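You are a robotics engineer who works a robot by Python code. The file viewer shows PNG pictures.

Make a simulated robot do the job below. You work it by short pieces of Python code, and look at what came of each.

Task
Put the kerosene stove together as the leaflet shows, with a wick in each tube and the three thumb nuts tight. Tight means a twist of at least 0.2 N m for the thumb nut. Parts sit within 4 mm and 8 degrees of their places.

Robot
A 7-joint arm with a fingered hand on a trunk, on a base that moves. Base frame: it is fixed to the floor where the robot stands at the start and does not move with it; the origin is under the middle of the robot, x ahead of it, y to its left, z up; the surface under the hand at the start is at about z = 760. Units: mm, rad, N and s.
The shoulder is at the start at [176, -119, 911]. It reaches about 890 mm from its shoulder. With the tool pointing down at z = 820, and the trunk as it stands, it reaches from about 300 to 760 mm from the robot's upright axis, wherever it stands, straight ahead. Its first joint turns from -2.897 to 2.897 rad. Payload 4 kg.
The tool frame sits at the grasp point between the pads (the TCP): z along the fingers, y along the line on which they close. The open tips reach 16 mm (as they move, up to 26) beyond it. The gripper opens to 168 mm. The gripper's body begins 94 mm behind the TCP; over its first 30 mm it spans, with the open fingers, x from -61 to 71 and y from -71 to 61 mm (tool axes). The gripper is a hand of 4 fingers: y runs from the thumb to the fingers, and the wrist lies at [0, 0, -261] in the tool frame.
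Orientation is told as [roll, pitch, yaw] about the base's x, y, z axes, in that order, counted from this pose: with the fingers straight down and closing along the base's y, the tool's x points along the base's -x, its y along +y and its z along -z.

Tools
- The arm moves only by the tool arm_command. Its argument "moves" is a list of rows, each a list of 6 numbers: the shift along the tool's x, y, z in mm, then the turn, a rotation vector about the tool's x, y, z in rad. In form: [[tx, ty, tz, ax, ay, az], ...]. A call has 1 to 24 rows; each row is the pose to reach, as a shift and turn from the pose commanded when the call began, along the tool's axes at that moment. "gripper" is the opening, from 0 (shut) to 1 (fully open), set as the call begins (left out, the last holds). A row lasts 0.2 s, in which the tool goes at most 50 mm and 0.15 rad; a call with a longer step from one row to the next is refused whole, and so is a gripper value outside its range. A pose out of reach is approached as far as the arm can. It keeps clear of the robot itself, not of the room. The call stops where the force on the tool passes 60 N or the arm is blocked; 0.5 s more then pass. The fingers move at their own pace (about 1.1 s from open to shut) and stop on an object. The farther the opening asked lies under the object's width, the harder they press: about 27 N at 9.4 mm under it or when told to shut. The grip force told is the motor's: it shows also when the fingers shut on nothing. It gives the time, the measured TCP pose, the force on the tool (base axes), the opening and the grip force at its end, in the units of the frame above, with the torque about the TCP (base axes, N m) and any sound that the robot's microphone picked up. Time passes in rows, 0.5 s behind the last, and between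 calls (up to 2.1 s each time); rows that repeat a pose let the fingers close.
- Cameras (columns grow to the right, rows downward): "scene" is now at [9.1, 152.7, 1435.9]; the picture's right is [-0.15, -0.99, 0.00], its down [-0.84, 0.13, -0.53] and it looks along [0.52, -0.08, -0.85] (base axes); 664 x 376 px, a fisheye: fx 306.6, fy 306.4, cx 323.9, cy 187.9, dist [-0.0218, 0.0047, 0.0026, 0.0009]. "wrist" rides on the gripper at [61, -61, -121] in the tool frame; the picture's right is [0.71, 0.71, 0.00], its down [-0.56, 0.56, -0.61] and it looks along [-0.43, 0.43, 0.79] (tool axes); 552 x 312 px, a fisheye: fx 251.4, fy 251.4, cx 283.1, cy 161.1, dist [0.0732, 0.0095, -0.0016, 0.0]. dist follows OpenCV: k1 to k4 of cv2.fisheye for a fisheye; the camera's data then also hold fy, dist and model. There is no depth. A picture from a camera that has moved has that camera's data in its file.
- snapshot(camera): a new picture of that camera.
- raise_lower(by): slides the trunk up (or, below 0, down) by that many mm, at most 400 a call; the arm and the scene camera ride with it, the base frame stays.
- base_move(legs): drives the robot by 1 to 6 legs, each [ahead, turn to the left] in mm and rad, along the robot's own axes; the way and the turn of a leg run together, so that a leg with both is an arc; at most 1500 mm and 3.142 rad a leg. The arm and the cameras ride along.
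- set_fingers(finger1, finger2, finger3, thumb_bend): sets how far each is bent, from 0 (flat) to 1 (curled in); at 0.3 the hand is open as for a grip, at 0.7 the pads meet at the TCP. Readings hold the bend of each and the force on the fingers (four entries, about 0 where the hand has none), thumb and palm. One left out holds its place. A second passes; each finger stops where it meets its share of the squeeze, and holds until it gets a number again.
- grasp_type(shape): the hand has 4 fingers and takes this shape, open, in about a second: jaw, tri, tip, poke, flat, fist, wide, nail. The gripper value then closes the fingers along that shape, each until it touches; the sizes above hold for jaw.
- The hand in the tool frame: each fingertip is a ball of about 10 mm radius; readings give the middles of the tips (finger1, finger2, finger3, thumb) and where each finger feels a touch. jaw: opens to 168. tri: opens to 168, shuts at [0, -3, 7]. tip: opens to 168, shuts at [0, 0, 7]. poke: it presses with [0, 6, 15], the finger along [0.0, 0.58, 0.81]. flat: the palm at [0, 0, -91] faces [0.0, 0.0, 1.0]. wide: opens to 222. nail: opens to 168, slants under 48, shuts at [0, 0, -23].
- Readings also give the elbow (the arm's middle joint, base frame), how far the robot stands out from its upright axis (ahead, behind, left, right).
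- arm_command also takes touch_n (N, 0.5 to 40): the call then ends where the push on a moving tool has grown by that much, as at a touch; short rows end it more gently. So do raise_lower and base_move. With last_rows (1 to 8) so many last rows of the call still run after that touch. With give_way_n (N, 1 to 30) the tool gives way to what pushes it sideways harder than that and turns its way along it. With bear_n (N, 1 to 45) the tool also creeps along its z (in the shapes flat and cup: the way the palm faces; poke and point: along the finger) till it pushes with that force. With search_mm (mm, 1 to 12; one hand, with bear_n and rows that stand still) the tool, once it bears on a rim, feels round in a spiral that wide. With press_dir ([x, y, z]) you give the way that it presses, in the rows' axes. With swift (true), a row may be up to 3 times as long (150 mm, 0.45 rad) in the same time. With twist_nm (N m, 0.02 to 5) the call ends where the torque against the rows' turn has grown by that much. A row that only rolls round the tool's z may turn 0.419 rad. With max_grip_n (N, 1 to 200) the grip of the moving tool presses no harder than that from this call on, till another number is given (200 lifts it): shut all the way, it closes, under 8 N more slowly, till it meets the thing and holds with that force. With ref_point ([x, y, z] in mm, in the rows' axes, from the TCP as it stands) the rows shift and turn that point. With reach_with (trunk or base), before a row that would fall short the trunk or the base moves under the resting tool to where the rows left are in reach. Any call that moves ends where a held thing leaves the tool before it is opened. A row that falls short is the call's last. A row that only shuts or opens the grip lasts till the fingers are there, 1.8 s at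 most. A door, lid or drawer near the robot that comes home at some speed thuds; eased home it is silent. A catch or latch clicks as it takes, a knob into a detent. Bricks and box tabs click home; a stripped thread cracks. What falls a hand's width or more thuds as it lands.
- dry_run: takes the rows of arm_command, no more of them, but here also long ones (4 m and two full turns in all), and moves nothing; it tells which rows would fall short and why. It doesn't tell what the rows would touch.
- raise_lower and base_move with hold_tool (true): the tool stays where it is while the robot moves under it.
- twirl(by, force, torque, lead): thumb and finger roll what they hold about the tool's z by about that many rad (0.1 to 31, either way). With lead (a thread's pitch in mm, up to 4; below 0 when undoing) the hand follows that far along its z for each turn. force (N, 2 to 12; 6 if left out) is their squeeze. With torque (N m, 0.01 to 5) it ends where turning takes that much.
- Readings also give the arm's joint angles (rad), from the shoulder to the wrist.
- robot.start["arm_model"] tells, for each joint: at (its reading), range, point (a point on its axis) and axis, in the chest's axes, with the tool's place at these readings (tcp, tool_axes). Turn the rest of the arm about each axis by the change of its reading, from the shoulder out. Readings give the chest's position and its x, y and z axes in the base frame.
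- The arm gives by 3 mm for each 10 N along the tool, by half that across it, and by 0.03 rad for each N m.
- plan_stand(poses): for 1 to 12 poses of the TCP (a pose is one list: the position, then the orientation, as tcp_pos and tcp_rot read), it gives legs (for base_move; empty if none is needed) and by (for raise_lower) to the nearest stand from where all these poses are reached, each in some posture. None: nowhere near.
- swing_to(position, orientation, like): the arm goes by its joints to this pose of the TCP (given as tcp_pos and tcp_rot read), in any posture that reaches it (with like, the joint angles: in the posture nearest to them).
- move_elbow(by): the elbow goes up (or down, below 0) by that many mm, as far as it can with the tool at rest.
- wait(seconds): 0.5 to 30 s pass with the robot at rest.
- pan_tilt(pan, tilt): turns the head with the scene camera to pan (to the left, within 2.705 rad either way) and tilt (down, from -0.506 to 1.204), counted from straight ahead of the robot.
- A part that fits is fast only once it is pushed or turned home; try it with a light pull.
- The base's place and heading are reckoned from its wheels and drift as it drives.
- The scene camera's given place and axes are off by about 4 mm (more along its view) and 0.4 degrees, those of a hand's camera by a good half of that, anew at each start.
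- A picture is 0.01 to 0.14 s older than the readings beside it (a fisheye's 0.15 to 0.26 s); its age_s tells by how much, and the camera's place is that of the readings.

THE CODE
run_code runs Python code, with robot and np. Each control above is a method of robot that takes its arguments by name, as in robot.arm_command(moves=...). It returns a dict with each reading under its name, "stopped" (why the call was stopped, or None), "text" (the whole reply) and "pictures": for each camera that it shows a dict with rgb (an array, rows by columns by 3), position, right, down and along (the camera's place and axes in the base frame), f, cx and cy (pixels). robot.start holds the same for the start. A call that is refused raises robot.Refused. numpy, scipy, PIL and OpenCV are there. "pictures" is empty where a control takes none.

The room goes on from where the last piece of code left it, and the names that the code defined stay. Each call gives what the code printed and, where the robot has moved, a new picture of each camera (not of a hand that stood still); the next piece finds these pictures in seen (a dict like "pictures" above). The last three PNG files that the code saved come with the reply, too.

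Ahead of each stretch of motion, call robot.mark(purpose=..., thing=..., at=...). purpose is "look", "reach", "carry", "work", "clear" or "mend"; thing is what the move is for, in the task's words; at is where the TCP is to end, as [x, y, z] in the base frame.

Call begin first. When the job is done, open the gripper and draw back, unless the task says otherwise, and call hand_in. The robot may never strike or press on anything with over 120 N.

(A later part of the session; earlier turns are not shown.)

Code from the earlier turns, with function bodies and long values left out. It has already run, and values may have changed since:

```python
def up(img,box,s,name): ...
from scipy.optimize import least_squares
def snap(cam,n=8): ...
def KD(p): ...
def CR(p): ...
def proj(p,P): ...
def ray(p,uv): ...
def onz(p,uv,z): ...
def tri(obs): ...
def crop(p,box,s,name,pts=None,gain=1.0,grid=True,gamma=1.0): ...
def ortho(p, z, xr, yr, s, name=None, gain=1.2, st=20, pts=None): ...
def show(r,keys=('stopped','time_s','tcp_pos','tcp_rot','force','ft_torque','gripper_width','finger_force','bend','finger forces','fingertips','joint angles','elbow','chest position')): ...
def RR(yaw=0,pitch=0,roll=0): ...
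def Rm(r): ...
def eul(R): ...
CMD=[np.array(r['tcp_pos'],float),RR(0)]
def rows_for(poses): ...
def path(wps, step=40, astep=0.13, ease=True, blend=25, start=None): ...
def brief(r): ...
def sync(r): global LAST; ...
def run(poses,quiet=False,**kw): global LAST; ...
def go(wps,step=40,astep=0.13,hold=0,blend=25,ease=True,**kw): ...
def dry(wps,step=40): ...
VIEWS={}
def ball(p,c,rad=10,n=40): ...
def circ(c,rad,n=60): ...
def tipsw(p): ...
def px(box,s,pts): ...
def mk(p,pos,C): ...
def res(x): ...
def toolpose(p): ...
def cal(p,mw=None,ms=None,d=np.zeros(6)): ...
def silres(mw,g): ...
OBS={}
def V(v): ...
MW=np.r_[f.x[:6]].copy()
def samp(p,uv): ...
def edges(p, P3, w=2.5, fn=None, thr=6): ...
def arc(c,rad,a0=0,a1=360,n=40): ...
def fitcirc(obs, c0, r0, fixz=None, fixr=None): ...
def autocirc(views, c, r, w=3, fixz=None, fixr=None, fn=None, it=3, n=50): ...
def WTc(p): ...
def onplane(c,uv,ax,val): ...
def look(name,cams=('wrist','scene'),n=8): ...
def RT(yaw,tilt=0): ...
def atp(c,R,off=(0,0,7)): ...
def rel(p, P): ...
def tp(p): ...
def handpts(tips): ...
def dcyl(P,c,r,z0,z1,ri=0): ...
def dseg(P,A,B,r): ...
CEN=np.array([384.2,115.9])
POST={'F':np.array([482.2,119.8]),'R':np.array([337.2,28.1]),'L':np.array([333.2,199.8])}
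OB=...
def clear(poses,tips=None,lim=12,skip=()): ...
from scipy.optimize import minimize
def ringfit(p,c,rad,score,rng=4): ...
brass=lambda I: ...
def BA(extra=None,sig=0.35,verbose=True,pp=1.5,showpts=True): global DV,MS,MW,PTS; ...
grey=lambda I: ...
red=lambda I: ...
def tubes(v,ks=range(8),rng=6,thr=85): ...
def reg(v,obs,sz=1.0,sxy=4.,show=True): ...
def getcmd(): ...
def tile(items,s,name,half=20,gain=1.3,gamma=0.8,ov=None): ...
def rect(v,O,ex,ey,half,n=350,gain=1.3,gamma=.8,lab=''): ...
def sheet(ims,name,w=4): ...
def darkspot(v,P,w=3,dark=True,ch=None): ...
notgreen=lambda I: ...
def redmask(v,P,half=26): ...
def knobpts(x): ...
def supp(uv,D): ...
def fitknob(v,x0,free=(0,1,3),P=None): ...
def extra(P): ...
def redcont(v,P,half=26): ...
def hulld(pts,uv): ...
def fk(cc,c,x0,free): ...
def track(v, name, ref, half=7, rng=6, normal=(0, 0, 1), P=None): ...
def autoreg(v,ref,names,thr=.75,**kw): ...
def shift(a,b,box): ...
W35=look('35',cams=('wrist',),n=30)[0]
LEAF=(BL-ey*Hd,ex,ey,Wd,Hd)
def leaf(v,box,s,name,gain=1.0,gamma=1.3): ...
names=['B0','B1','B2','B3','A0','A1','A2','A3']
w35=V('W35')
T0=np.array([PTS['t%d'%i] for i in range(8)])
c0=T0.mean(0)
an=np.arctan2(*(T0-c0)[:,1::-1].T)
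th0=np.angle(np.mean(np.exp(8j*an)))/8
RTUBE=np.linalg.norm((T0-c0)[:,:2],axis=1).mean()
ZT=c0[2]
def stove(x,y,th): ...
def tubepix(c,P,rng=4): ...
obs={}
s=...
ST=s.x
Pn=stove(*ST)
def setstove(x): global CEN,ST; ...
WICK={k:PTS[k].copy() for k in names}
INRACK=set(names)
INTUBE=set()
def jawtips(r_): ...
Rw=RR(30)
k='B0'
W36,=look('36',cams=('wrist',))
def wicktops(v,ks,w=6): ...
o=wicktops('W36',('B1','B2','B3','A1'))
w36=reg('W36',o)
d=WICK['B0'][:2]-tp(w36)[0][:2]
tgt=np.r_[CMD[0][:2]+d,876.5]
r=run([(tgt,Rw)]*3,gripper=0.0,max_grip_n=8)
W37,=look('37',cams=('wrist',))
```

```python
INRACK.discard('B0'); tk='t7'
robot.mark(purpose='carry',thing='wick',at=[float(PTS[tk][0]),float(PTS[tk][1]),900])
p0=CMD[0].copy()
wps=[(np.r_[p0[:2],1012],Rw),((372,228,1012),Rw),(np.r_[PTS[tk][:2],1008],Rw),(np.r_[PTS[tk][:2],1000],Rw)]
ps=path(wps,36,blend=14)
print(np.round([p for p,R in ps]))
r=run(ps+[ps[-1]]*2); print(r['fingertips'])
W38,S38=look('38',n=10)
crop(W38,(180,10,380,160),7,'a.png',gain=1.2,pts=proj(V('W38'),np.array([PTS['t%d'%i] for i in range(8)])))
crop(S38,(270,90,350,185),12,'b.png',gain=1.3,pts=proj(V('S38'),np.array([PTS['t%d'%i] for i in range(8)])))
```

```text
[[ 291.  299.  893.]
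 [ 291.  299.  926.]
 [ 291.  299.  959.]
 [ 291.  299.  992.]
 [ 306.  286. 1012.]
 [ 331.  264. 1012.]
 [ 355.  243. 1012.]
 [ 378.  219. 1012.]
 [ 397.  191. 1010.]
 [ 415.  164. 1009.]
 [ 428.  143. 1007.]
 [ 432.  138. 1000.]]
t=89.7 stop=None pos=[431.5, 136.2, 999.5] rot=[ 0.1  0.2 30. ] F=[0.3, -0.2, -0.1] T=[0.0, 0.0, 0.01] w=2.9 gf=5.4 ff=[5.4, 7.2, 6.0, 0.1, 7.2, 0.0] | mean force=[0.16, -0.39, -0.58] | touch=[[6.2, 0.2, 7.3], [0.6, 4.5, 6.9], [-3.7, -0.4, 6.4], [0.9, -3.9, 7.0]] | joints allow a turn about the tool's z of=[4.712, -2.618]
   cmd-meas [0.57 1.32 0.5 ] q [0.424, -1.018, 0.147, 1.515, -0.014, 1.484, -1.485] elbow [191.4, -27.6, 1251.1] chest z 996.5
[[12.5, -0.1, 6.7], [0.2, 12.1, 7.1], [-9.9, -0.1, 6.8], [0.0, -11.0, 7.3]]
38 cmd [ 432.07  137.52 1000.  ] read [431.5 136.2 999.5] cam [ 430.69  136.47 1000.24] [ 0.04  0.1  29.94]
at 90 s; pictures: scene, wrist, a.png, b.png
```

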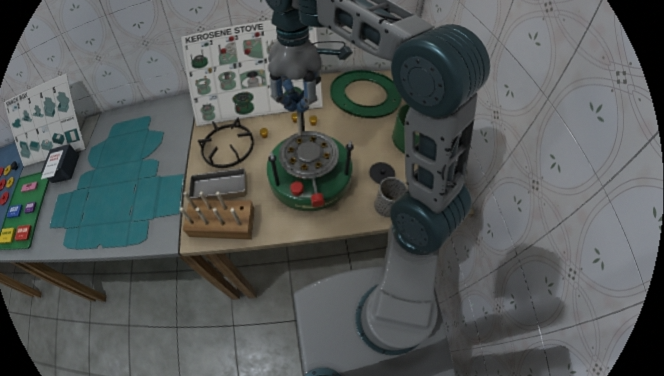

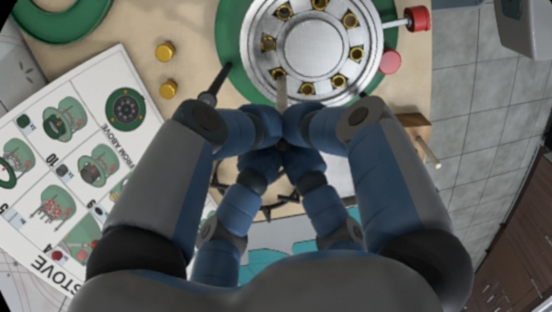

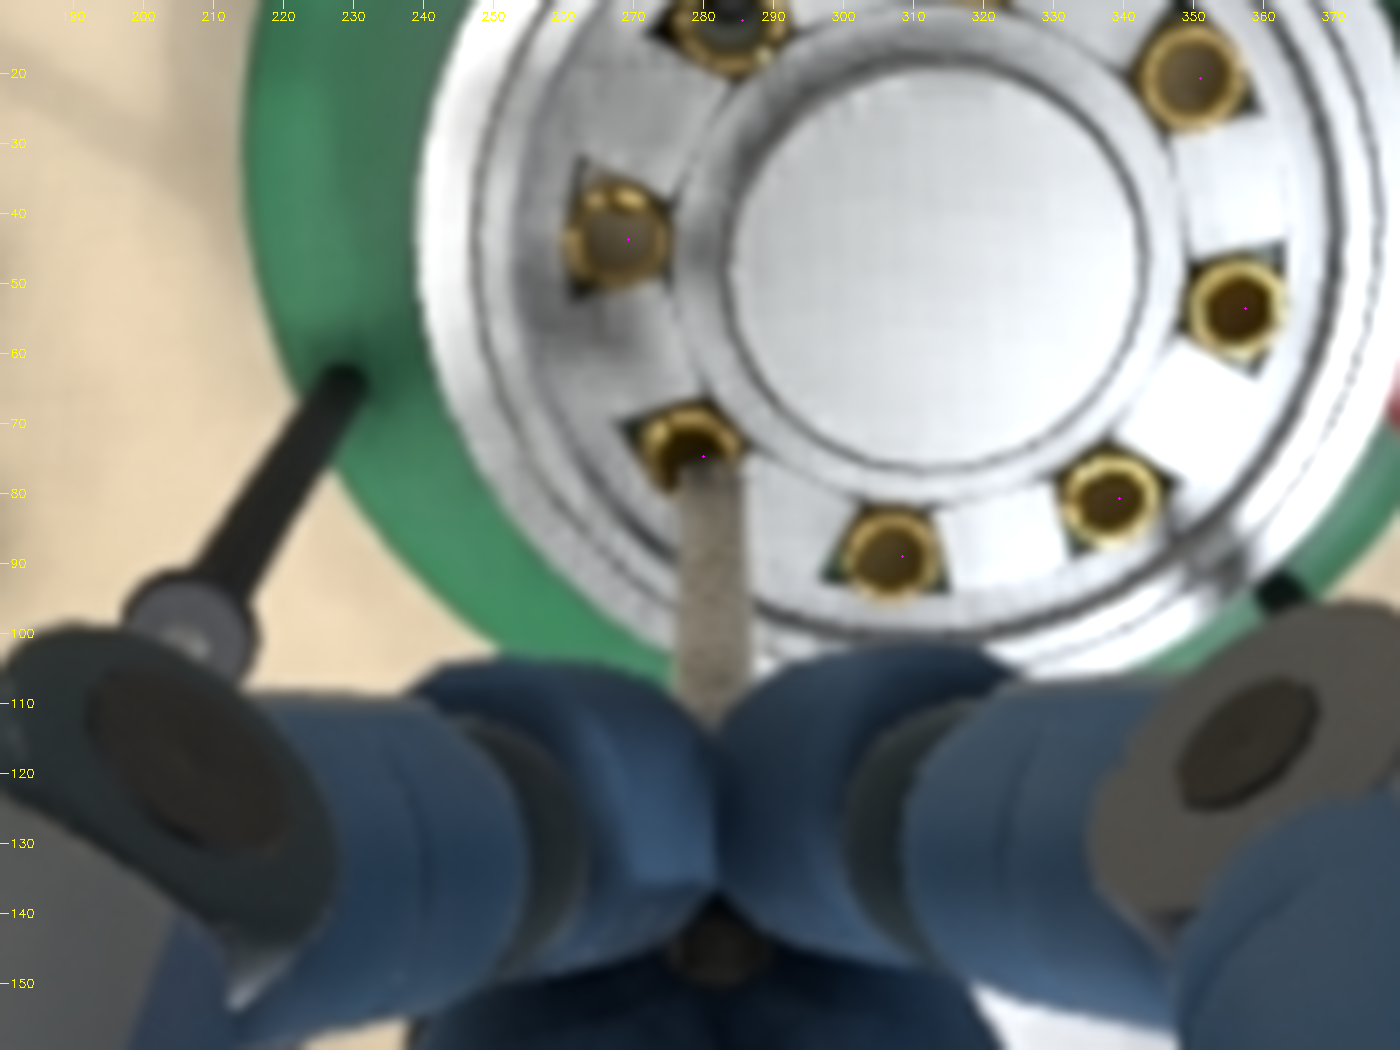

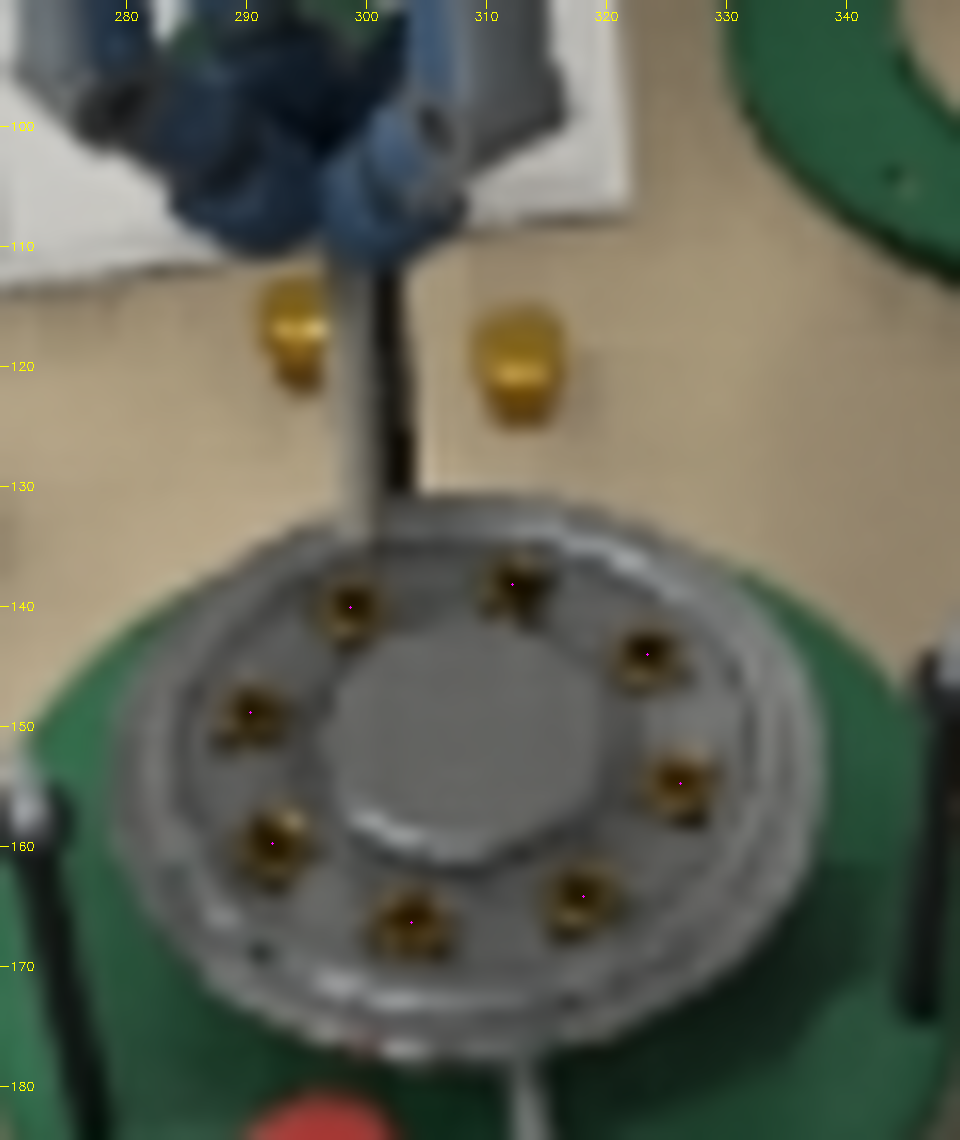

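```python
def regtubes(v,skip=(),rng=5,thr=90,show=True):
    DV[v]=np.zeros(6); o={}
    for i in range(8):
        k='t%d'%i
        if k in skip or k in INTUBE: continue
        u0=proj(V(v),PTS[k])
        if u0[1]<10 or (u0[1]>98 and 170<u0[0]<400): continue
        u_,s_=ringfit(V(v),PTS[k],6.2,brass,rng)
        if s_>thr: o[k]=u_
    return o
o=regtubes('W38',('t7',)); w38=reg('W38',o); s38=V('S38')
t,R=tp(w38); g=t+R@np.array([1.2,0.5,7]); print('grip',g)
for z in (880,885,890,895,900): print(z,onz(w38,np.array([280.8,79.2]),z),onz(s38,np.array([299.2,134.3]),z))
print(PTS['t7'])
crop(W38,(265,60,300,115),22,'a.png',gain=1.5,gamma=.7)
crop(S38,(288,108,312,148),28,'b.png',gain=2)
leaf('W38',(0,0,LEAF[3],LEAF[4]),3.2,'c.png')
```

```text
W38 d [-1.48  0.48 -0.67  0.04 -0.09  0.48] tool [429.21 136.94 999.56] true-cmd [-2.86 -0.57 -0.44] res {'t0': [0.3, 0.1], 't1': [-0.1, 0.0], 't3': [-0.3, -0.1], 't4': [0.0, 0.1], 't5': [-0.0, -0.1], 't6': [0.2, -0.1]}
grip [427.91 136.77 992.57]
880 [429.72 138.08 880.  ] [439.42 134.96 880.  ]
885 [429.25 136.38 885.  ] [434.94 135.16 885.  ]
890 [428.77 134.68 890.  ] [430.47 135.35 890.  ]
895 [428.29 132.98 895.  ] [426.   135.55 895.  ]
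900 [427.82 131.28 900.  ] [421.52 135.74 900.  ]
[432.07 137.52 866.48]
at 90 s; pictures: a.png, b.png, c.png
```

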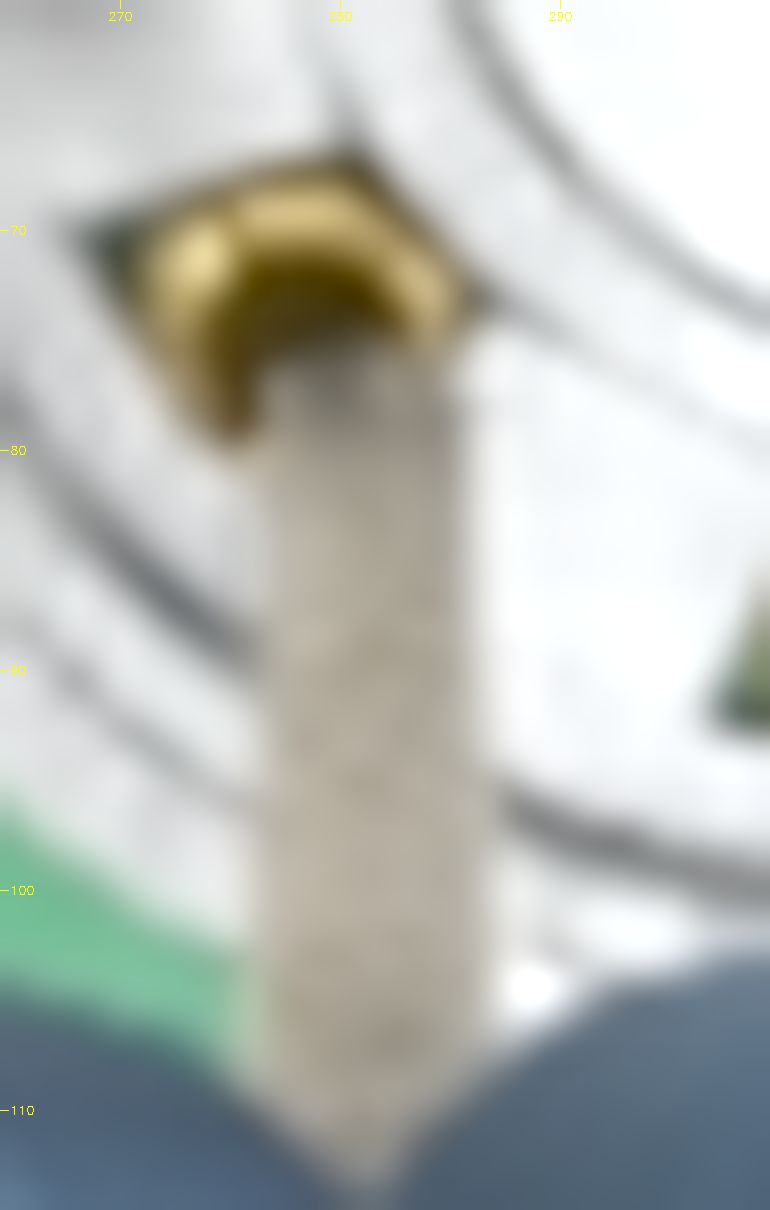

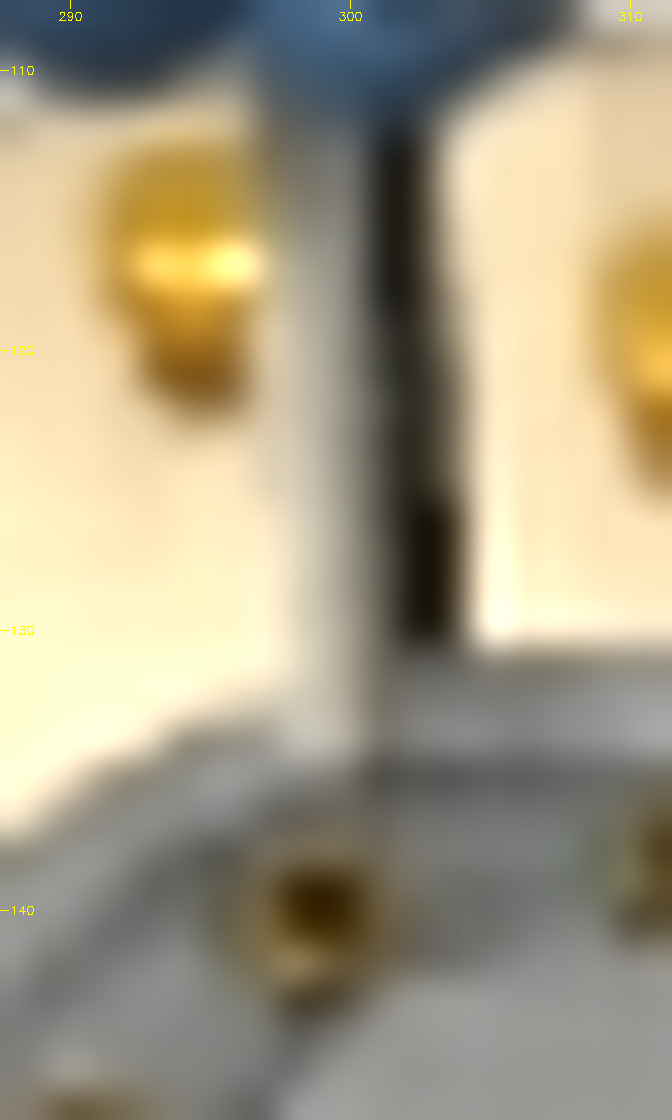

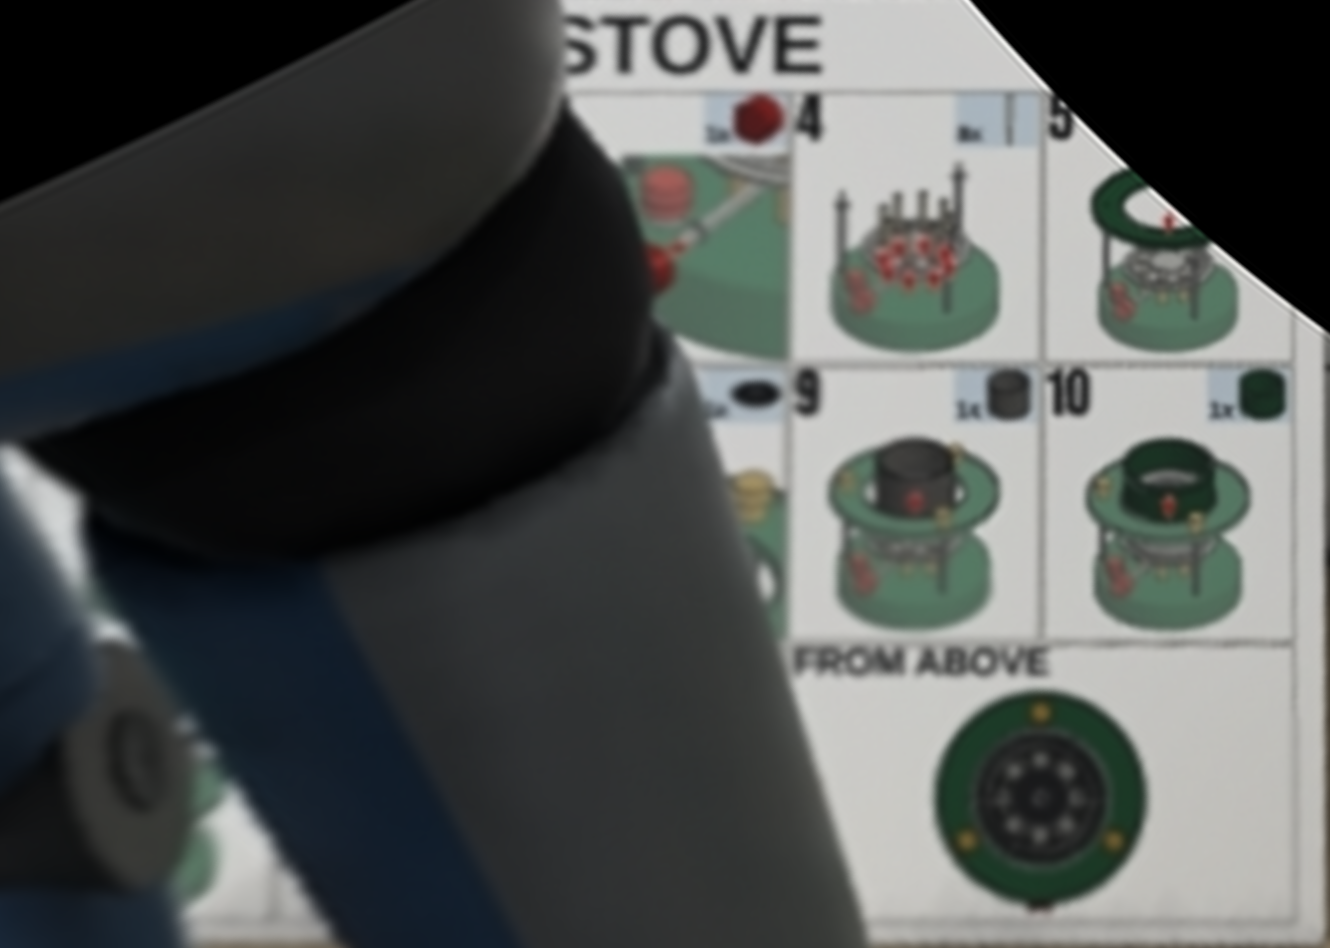

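```python
LW=111.0
def wickend(v,uv):
    c=WTc(VIEWS[v]); d=ray(c,np.array(uv,float)); e=c['position']+d*(LW-c['position'][2])/d[2]; return e
e=wickend('W38',(281.1,78.8)); print(e); t,R=tp(w38); dd=PTS['t7']-(t+R@e); print(dd)
r=go([(CMD[0]+[dd[0],dd[1],-17],Rw)],step=12,hold=2)
W39,=look('39',cams=('wrist',))
w39=reg('W39',regtubes('W39',('t7',))); t,R=tp(w39); print('off',PTS['t7']-(t+R@e))
crop(W39,(255,55,310,115),16,'a.png',gain=1.5,gamma=.7,pts=proj(w39,np.vstack([circ(PTS['t7'],7,24),circ(t+R@e,4,16)])))
```

```text
[  1.45  -1.54 111.  ]
[  3.54   2.67 -22.08]
t=90.6 stop=None pos=[435.1, 140.2, 982.2] rot=[ 0.   0.2 30. ] F=[0.0, 0.4, 0.2] T=[0.01, -0.03, -0.02] w=2.9 gf=5.5 ff=[5.4, 7.2, 6.0, 0.0, 7.2, 0.0] | mean force=[0.08, 0.34, -0.1] | touch=[[6.6, 0.7, 7.2], [-0.4, 4.7, 6.7], [-2.9, 0.0, 7.3], [0.8, -4.0, 7.1]] | joints allow a turn about the tool's z of=[4.712, -2.793]
   cmd-meas [ 0.51 -0.02  0.8 ] q [0.428, -1.028, 0.166, 1.546, -0.003, 1.431, -1.491] elbow [197.4, -25.2, 1247.8] chest z 996.5
39 cmd [435.61 140.18 983.  ] read [435.1 140.2 982.2] cam [433.2  140.03 982.22] [-0.01  0.16 29.97]
W39 d [ 0.48  0.57  0.18  0.1  -0.01  0.25] tool [433.67 140.6  982.4 ] true-cmd [-1.94  0.41 -0.6 ] res {'t3': [-0.2, -0.2], 't4': [-0.0, 0.1], 't5': [0.2, 0.1], 't6': [0.1, -0.0]}
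off [-0.86 -0.86 -4.93]
at 91 s; pictures: scene, wrist, a.png
```

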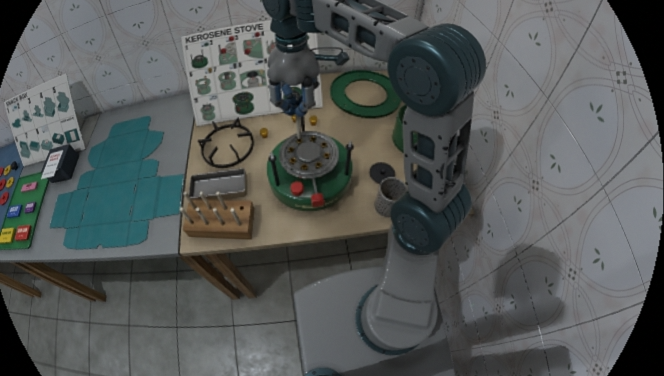

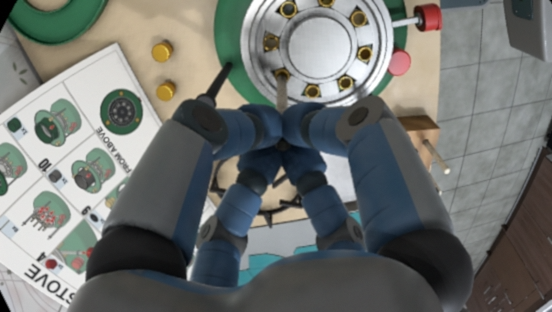

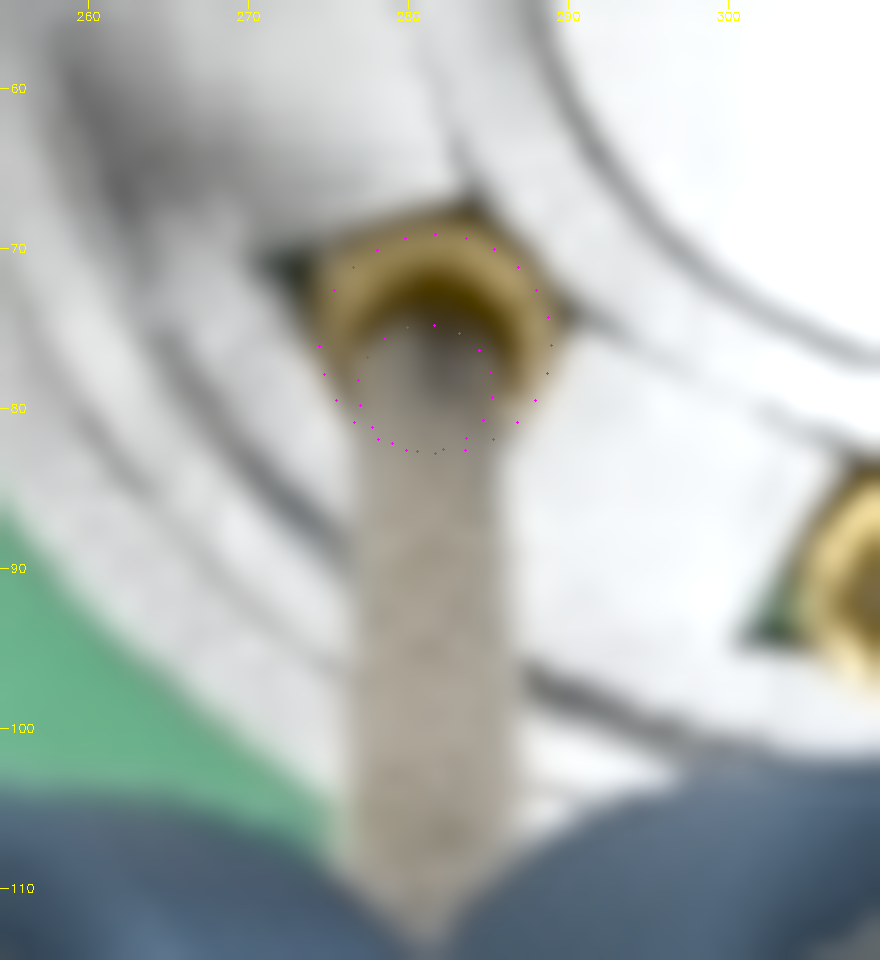

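```python
def feed(off,R,e,zend=897,gc=(1.2,0.4)):
    p0=CMD[0]+[off[0],off[1],0]; sh=R@np.r_[e[0]-gc[0],e[1]-gc[1],0]; sh[2]=0
    n=int(np.ceil((p0[2]-zend)/4.6)); ps=[]
    for i in range(1,n+1):
        z=p0[2]+(zend-p0[2])*i/n; f_=np.clip((p0[2]-z-10)/70,0,1); ps.append((np.r_[p0[:2]+sh[:2]*f_,z],CMD[1]))
    return run(ps,touch_n=3.5)
r=feed((-0.7,-0.7),R,e,zend=895)
W40,=look('40',cams=('wrist',))
```

```text
t=95.0 stop=None pos=[435.5, 138.7, 895.8] rot=[ 0.   0.2 30. ] F=[0.3, 1.1, 0.2] T=[0.03, 0.0, 0.04] w=2.9 gf=5.8 ff=[5.1, 7.6, 6.3, 0.0, 6.8, 0.0] | touch=[[6.4, 0.1, 6.7], [0.0, 5.4, 7.1], [-3.0, 0.0, 6.7], [1.0, -3.8, 7.5]] | joints allow a turn about the tool's z of=[4.538, -1.571]
   cmd-meas [ 0.16 -1.02 -0.8 ] q [0.476, -1.082, 0.244, 1.752, -0.002, 1.145, -1.485] elbow [210.0, -19.7, 1242.4] chest z 996.6
40 cmd [435.66 137.68 895.  ] read [435.5 138.7 895.8] cam [435.93 138.9  895.81] [ 0.04  0.02 30.08]
at 95 s; pictures: scene, wrist
```

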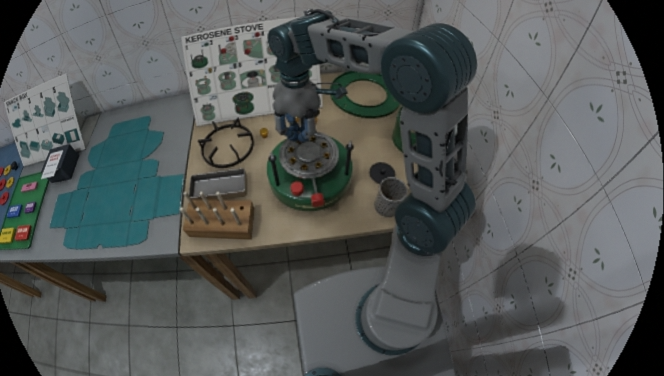

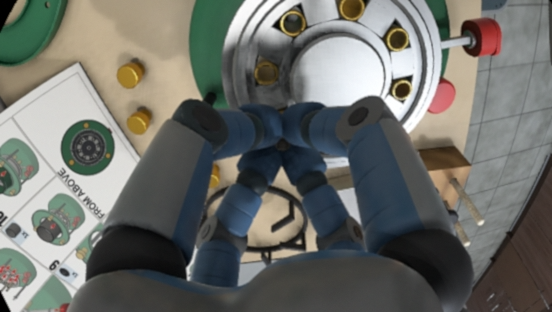

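```python
robot.mark(purpose='clear',thing='wick',at=[435,138,940])
p0=CMD[0].copy()
r=run([(p0,Rw)]*2+path([(p0+[0,0,45],Rw)],25)+[(p0+[0,0,45],Rw)],gripper=0.11); print(r['fingertips'])
W41,S41=look('41',n=10)
w41=reg('W41',regtubes('W41',('t7',)))
crop(W41,(230,40,340,160),9,'a.png',gain=1.3,pts=proj(w41,np.array([np.r_[PTS['t7'][:2],z] for z in (866.5,870,875,880,885)])))
DV['W40']=np.zeros(6); reg('W40',regtubes('W40',('t7',)))
leaf('W40',(240,190,415,296),7,'c.png',gain=1.3,gamma=.8)
```

```text
t=97.4 stop=None pos=[436.0, 137.5, 939.4] rot=[ 0.   0.2 30. ] F=[0.0, 0.0, 0.1] T=[0.0, 0.0, 0.01] w=18.2 gf=0.1 ff=[0.0, 0.0, 0.1, 0.0, 0.0, 0.0] | joints allow a turn about the tool's z of=[4.712, -1.396]
   cmd-meas [-0.34  0.18  0.6 ] q [0.449, -1.047, 0.19, 1.667, -0.002, 1.286, -1.494] elbow [198.7, -21.8, 1247.1] chest z 996.5
[[18.7, -0.1, 5.8], [-0.1, 18.8, 7.4], [-19.6, -0.6, 7.8], [-0.1, -18.8, 6.8]]
41 cmd [435.66 137.68 940.  ] read [436.  137.5 939.4] cam [435.23 136.67 940.48] [ 0.02  0.12 30.11]
W41 d [-1.07  1.19 -0.96  0.08 -0.15 -0.21] tool [434.17 137.87 939.52] true-cmd [-1.49  0.19 -0.48] res {'t1': [0.3, -0.1], 't3': [-0.3, 0.1], 't4': [-0.0, 0.0]}
W40 d [-2.19 -0.02 -0.28  0.13 -0.02 -0.13] tool [433.74 138.88 895.53] true-cmd [-1.92  1.2   0.53] res {'t1': [0.1, -0.1], 't3': [-0.3, -0.0], 't4': [0.1, 0.1]}
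at 97 s; pictures: scene, wrist, a.png, c.png
```

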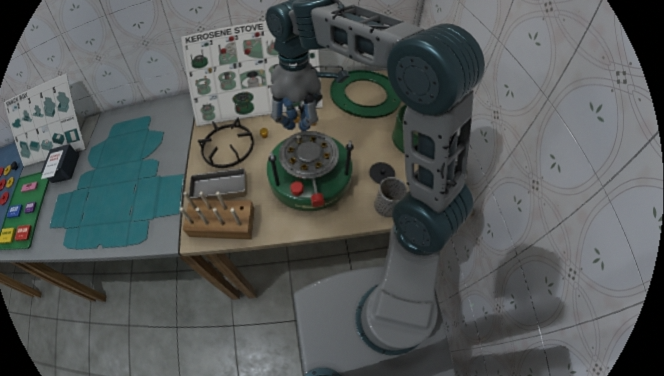

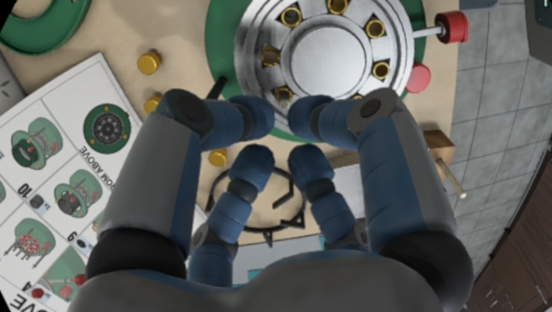

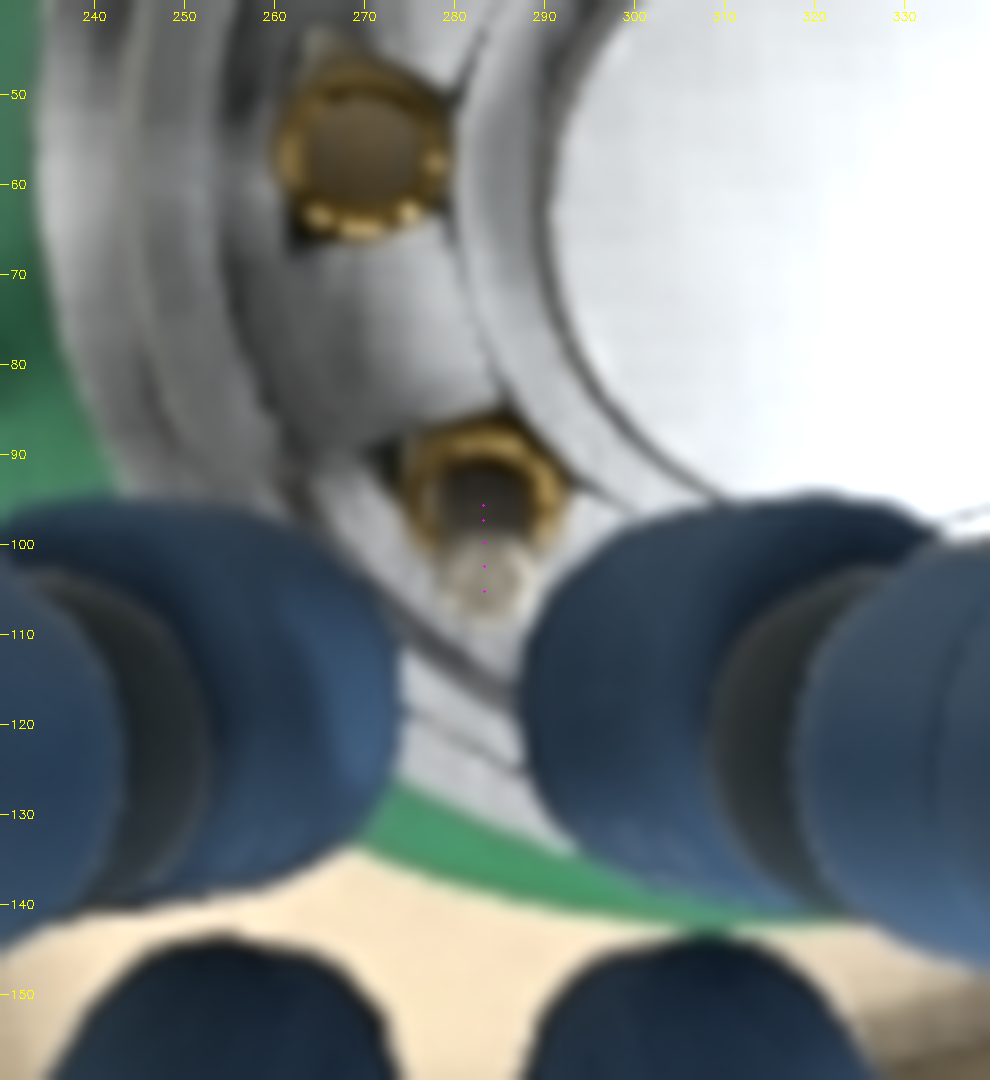

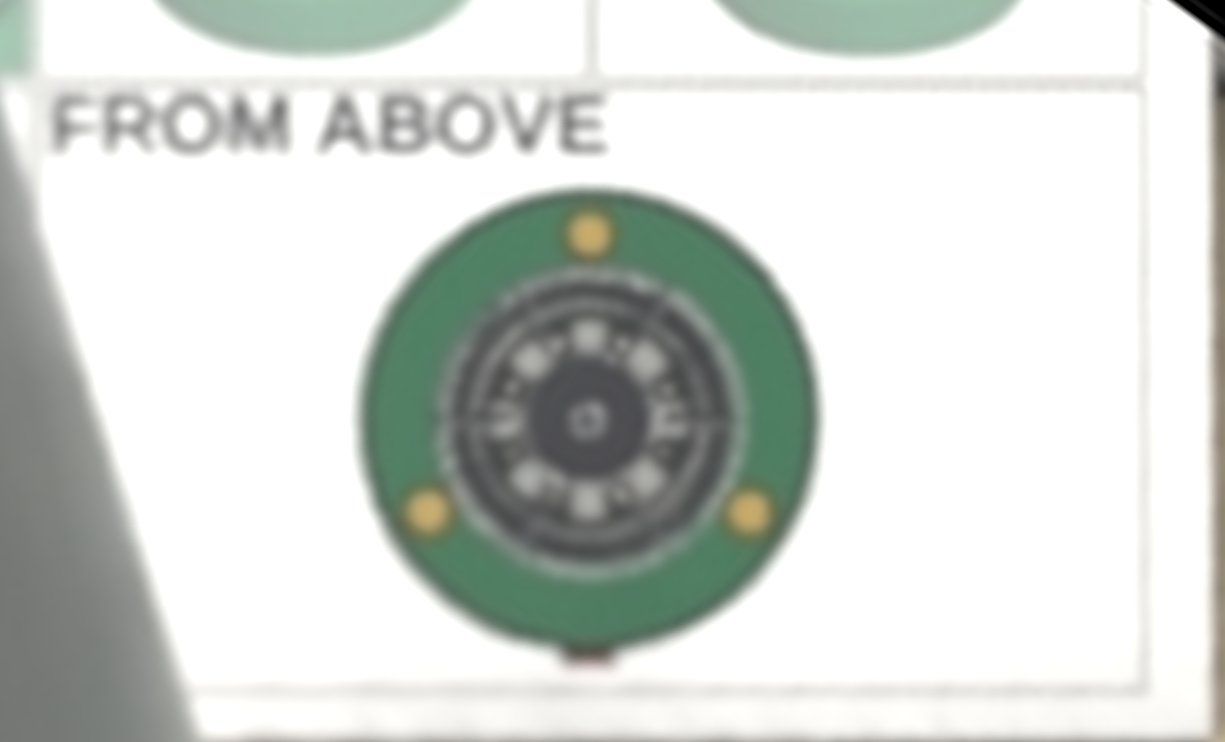

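```python
INTUBE.add('t7')
OB['wicks']=lambda P:np.min([dcyl(P,WICK[k],4,770,878.5) for k in INRACK]+[dcyl(P,PTS[k],4,800,883) for k in INTUBE]+[np.full(len(P),99.)],axis=0)
BIAS=np.array([1.3,1.3]); YAWT={'t0':58,'t1':3,'t2':12,'t3':40,'t4':52,'t5':-2,'t6':12}
def findend(v):
    p=VIEWS[v]; c=WTc(p); best=[]
    def contour(x):
        E=np.r_[x,LW]; G=np.array([1.2,0.4,7.]); ue=proj(c,E); rad=4.25*251.4/np.linalg.norm(E-c['position']); pts=[];ns=[]
        ax=proj(c,G)-ue; ax/=np.linalg.norm(ax); nx=np.array([ax[1],-ax[0]])
        for f_ in np.linspace(0.03,0.42,12):
            Q=E+(G-E)*f_; uq=proj(c,Q); rq=4.25*251.4/np.linalg.norm(Q-c['position'])
            for s_ in(-1,1): pts.append(uq+s_*nx*rq); ns.append(s_*nx)
        for a_ in np.radians(np.linspace(-75,75,16)):
            n_=-ax*np.cos(a_)+nx*np.sin(a_); pts.append(ue+n_*rad); ns.append(n_)
        return np.array(pts),np.array(ns)
    col=samp(p,proj(c,np.array([[1.2,0.4,z] for z in (62,68,74,80)]))).mean(0)
    def sc(x):
        P,N=contour(x); I=samp(p,P-N*1.1); O=samp(p,P+N*1.1); g=np.minimum(np.linalg.norm(I-O,axis=1),70)
        ch=lambda A:A/A.sum(-1,keepdims=True)
        return -(g.mean()-250*np.linalg.norm(ch(samp(p,P-N*2))-ch(col),axis=1).mean())
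    gg=np.arange(-8,8.1,.8); D=np.stack(np.meshgrid(gg+1.2,gg),-1).reshape(-1,2); d0=D[np.argmin([sc(x) for x in D])]
    s=minimize(sc,d0,method='Nelder-Mead',options=dict(xatol=.03,initial_simplex=d0+np.array([[0,0],[.5,0],[0,.5]])))
    return np.r_[s.x,LW],contour(s.x)[0],-s.fun
def tubeobs(v,tk,e,rng=5):
    DV[v]=np.zeros(6); c=V(v); ue=proj(WTc(VIEWS[v]),e); o={}
    for i in range(8):
        k='t%d'%i; u0=proj(c,PTS[k]); uv=proj(c,circ(PTS[k],6.2,36))
        vis=(uv[:,1]>4)&~((uv[:,1]>97)&(uv[:,0]>165)&(uv[:,0]<400))&~((abs(uv[:,0]-ue[0])<8)&(uv[:,1]>ue[1]-5))
        if k==tk: vis=uv[:,1]<u0[1]+1.5
        if k in INTUBE:
            dtop=proj(c,PTS[k]+[0,0,16])-u0; 
            if np.linalg.norm(dtop)>2: vis&=((uv-u0)@dtop/np.linalg.norm(dtop))<2
        if vis.sum()<16: continue
        g=np.arange(-rng,rng+.01,.25); D=np.stack(np.meshgrid(g,g),-1).reshape(-1,2); S=brass(samp(VIEWS[v],uv[vis][None]+D[:,None])).mean(1)
        if S.max()>65: o[k]=u0+D[S.argmax()]
    if len(o)>2:
        sh={k:o[k]-proj(c,PTS[k]) for k in o}; m=np.median(list(sh.values()),axis=0); o={k:o[k] for k in o if np.linalg.norm(sh[k]-m)<1.6}
    return o
def seglen(P,c): return np.min(np.linalg.norm(np.array(P)[:,:2]-c,axis=1))
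def fetch(k,tk,release=False):
    p0=CMD[0].copy(); R0_=CMD[1]; Rg=RR(np.clip(YAWT[tk],25,45)); Rt=RR(YAWT[tk]); W_=np.r_[WICK[k][:2]+BIAS,876.5]
    robot.mark(purpose='reach',thing='wick',at=[float(a) for a in W_])
    wps=[(np.r_[p0[:2],985],R0_),(np.r_[W_[:2]+(p0[:2]-W_[:2])*.12,985],Rg),(np.r_[W_[:2],935],Rg),(np.r_[W_[:2],900],Rg),(W_,Rg)]
    ps=path(wps,44,blend=16); cl=clear(path(wps,8,blend=16)[3:],jawtips(20),lim=8,skip=('deck','boss'))
    if cl: print('clear',cl)
    ps=ps[:-1]+[(W_+[0,0,3],Rg),ps[-1]] if np.linalg.norm(ps[-2][0]-W_)>8 else ps
    r=run(([(p0,R0_)] if release else [])+ps,gripper=0.12,quiet=True)
    if r['stopped']: brief(r); return None
    r=run([(W_,Rg)]*2,gripper=0.0,max_grip_n=8)
    ff=r['finger forces']
    if r['stopped'] or min(ff[0],ff[1],ff[2],ff[4])<2: print('GRIP?'); return None
    INRACK.discard(k); T=PTS[tk][:2]+[1.6,0.3]
    robot.mark(purpose='carry',thing='wick',at=[float(T[0]),float(T[1]),901.])
    mid=[]; a_,b_=W_[:2],T; dline=(b_-a_)/np.linalg.norm(b_-a_); nl=np.array([-dline[1],dline[0]]); sd=(POST['L']-a_)@nl
    if abs(sd)<32: mid=[(np.r_[POST['L']-nl*np.sign(sd)*36,1012],Rt)]
    wps=[(np.r_[W_[:2],1016],Rg)]+mid+[(np.r_[T,1010],Rt),(np.r_[T,989],Rt)]
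    ps=path(wps,42,blend=13); dense=[p for p,R in path(wps,5,blend=13)]
    print('post distances',[round(seglen(dense,POST[q])) for q in 'LRF'])
    r=run(ps+[ps[-1]]*2)
    return r
def aim(name,tk,img='a.png'):
    look(name,cams=('wrist',),n=8); v='W'+name; e,cn,s_=findend(v); o=tubeobs(v,tk,e); w=reg(v,o); t,R=tp(w); off=PTS[tk]-(t+R@e); print('end',e,round(s_),'off',off)
    crop(VIEWS[v],(225,45,340,115),10,img,gain=1.4,gamma=.8,pts=np.vstack([cn]+[proj(w,circ(PTS['t%d'%i],7,24)) for i in range(8)]))
    return off,R,e
print(findend('W38')[0],findend('W39')[0])
r=fetch('A0','t1')
if r: off,R,e=aim('42','t1')
```

```text
[  0.74  -1.34 111.  ] [  1.04  -1.1  111.  ]
clear {'wicks': (5.0, 'f2dist', [251.0, 303.0, 876.0])}
t=101.5 stop=None pos=[251.6, 303.3, 877.5] rot=[-0.1 -0.2 25. ] F=[-0.7, -0.1, 0.1] T=[0.01, 0.03, -0.01] w=4.9 gf=8.4 ff=[7.2, 8.4, 7.5, 0.1, 8.5, 0.0] | mean force=[-0.11, 0.27, 0.43] | touch=[[4.6, 0.6, 5.9], [-0.1, 4.1, 7.1], [-4.0, -0.6, 6.8], [0.4, -4.3, 5.8]] | joints allow a turn about the tool's z of=[3.665, -2.269]
   cmd-meas [-1.   -0.31 -1.  ] q [0.218, -1.482, 0.204, 1.878, 0.007, 1.059, -0.749] elbow [171.7, 49.7, 1251.7] chest z 998.1
post distances [35, 80, 90]
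t=104.7 stop=None pos=[412.4, 78.0, 990.1] rot=[-0.1 -0.1  3.2] F=[-0.2, -0.4, 0.0] T=[-0.01, -0.01, -0.02] w=4.8 gf=8.4 ff=[7.0, 8.4, 7.3, 0.0, 7.9, 0.0] | mean force=[0.32, -0.43, -0.21] | touch=[[4.7, 0.6, 5.7], [0.0, 5.1, 7.2], [-3.7, 0.2, 6.7], [-0.2, -4.7, 5.6]] | joints allow a turn about the tool's z of=[4.363, -1.92]
   cmd-meas [-0.3   0.36 -1.1 ] q [0.543, -1.063, 0.024, 1.695, 0.021, 1.421, -1.124] elbow [156.9, -66.2, 1256.9] chest z 998.1
42 cmd [412.1   78.36 989.  ] read [412.4  78.  990.1] cam [411.01  77.46 992.25] [-0.29 -0.15  3.14]
W42 d [ 0.31  0.13 -0.16  0.02  0.04 -0.31] tool [411.32  77.59 992.09] true-cmd [-0.78 -0.77  3.09] res {'t1': [-0.1, -0.2], 't2': [0.2, -0.0], 't3': [-0.0, 0.2], 't4': [-0.0, 0.0]}
end [  9.22  -8.26 111.  ] 41 off [  7.62   9.75 -14.63]
at 105 s; pictures: scene, wrist, a.png
```

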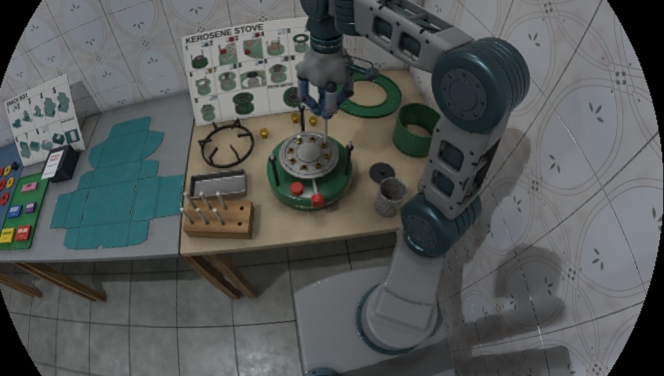

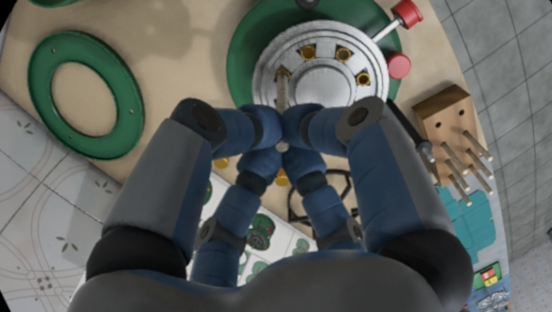

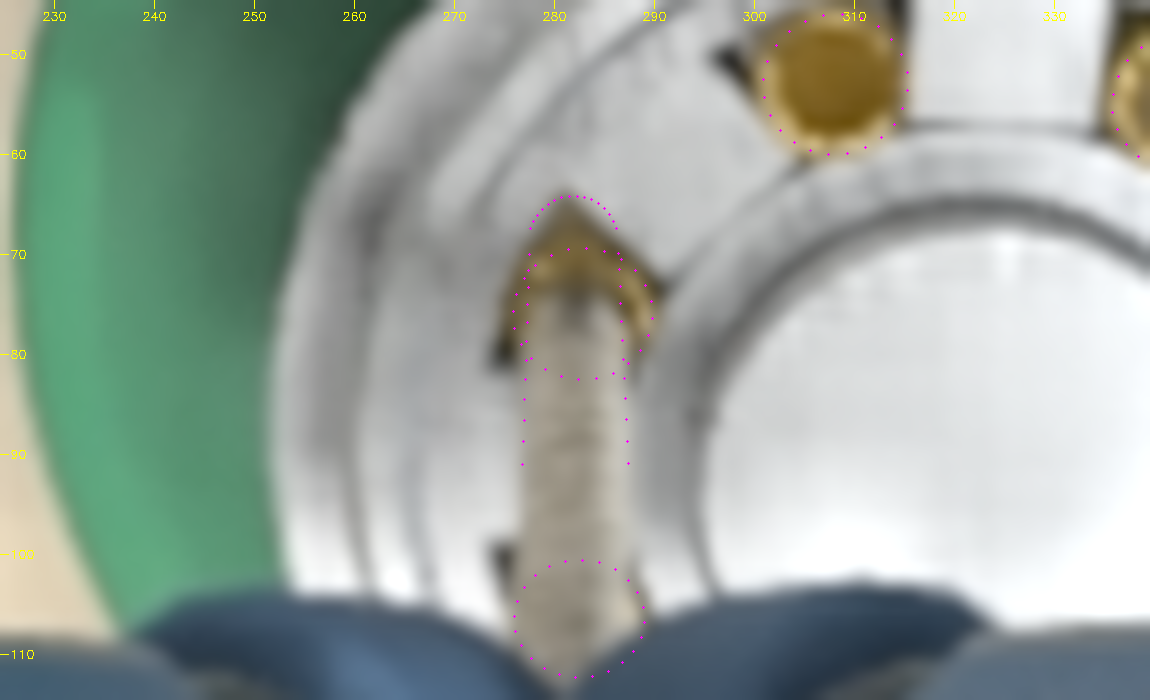

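```python
def manual(v,tk,uv):
    e=wickend(v,uv); t,R=tp(V(v)); off=PTS[tk]-(t+R@e); print('end',e,'off',off); return off,R,e
def feed(off,R,e,zend=901,gc=(0.5,0.2),gain=0.9):
    a=CMD[0].copy(); p0=a+[off[0]*gain,off[1]*gain,0]; sh=R@np.r_[e[0]-gc[0],e[1]-gc[1],0]; sh[2]=0
    ps=[(p0+[0,0,-2],CMD[1]),(p0+[0,0,-5],CMD[1])]; n=int(np.ceil((p0[2]-5-zend)/4.6))
    for i in range(1,n+1):
        z=p0[2]-5+(zend-p0[2]+5)*i/n; f_=np.clip((p0[2]-z-20)/65,0,1); ps.append((np.r_[p0[:2]+sh[:2]*f_,z],CMD[1]))
    return run(ps,touch_n=3.5)
off,R,e=manual('W42','t1',(281.9,77.2))
r=feed(off,R,e)
```

```text
end [  3.13  -2.14 111.  ] off [  1.88   3.31 -14.61]
t=109.3 stop=None pos=[411.3, 77.7, 901.4] rot=[-0.1 -0.3  3.3] F=[1.2, 0.6, 0.8] T=[-0.02, -0.03, -0.01] w=4.1 gf=7.6 ff=[6.9, 8.9, 7.8, 0.1, 7.5, 0.1] | touch=[[4.1, -0.1, 5.9], [-0.2, 3.6, 7.3], [-3.6, -0.8, 7.4], [0.5, -3.7, 7.2]] | joints allow a turn about the tool's z of=[4.189, -1.92]
   cmd-meas [-0.01  1.16 -0.4 ] q [0.581, -1.108, 0.103, 1.92, 0.007, 1.115, -1.103] elbow [174.3, -59.7, 1256.7] chest z 998.1
at 109 s; pictures: scene, wrist
```

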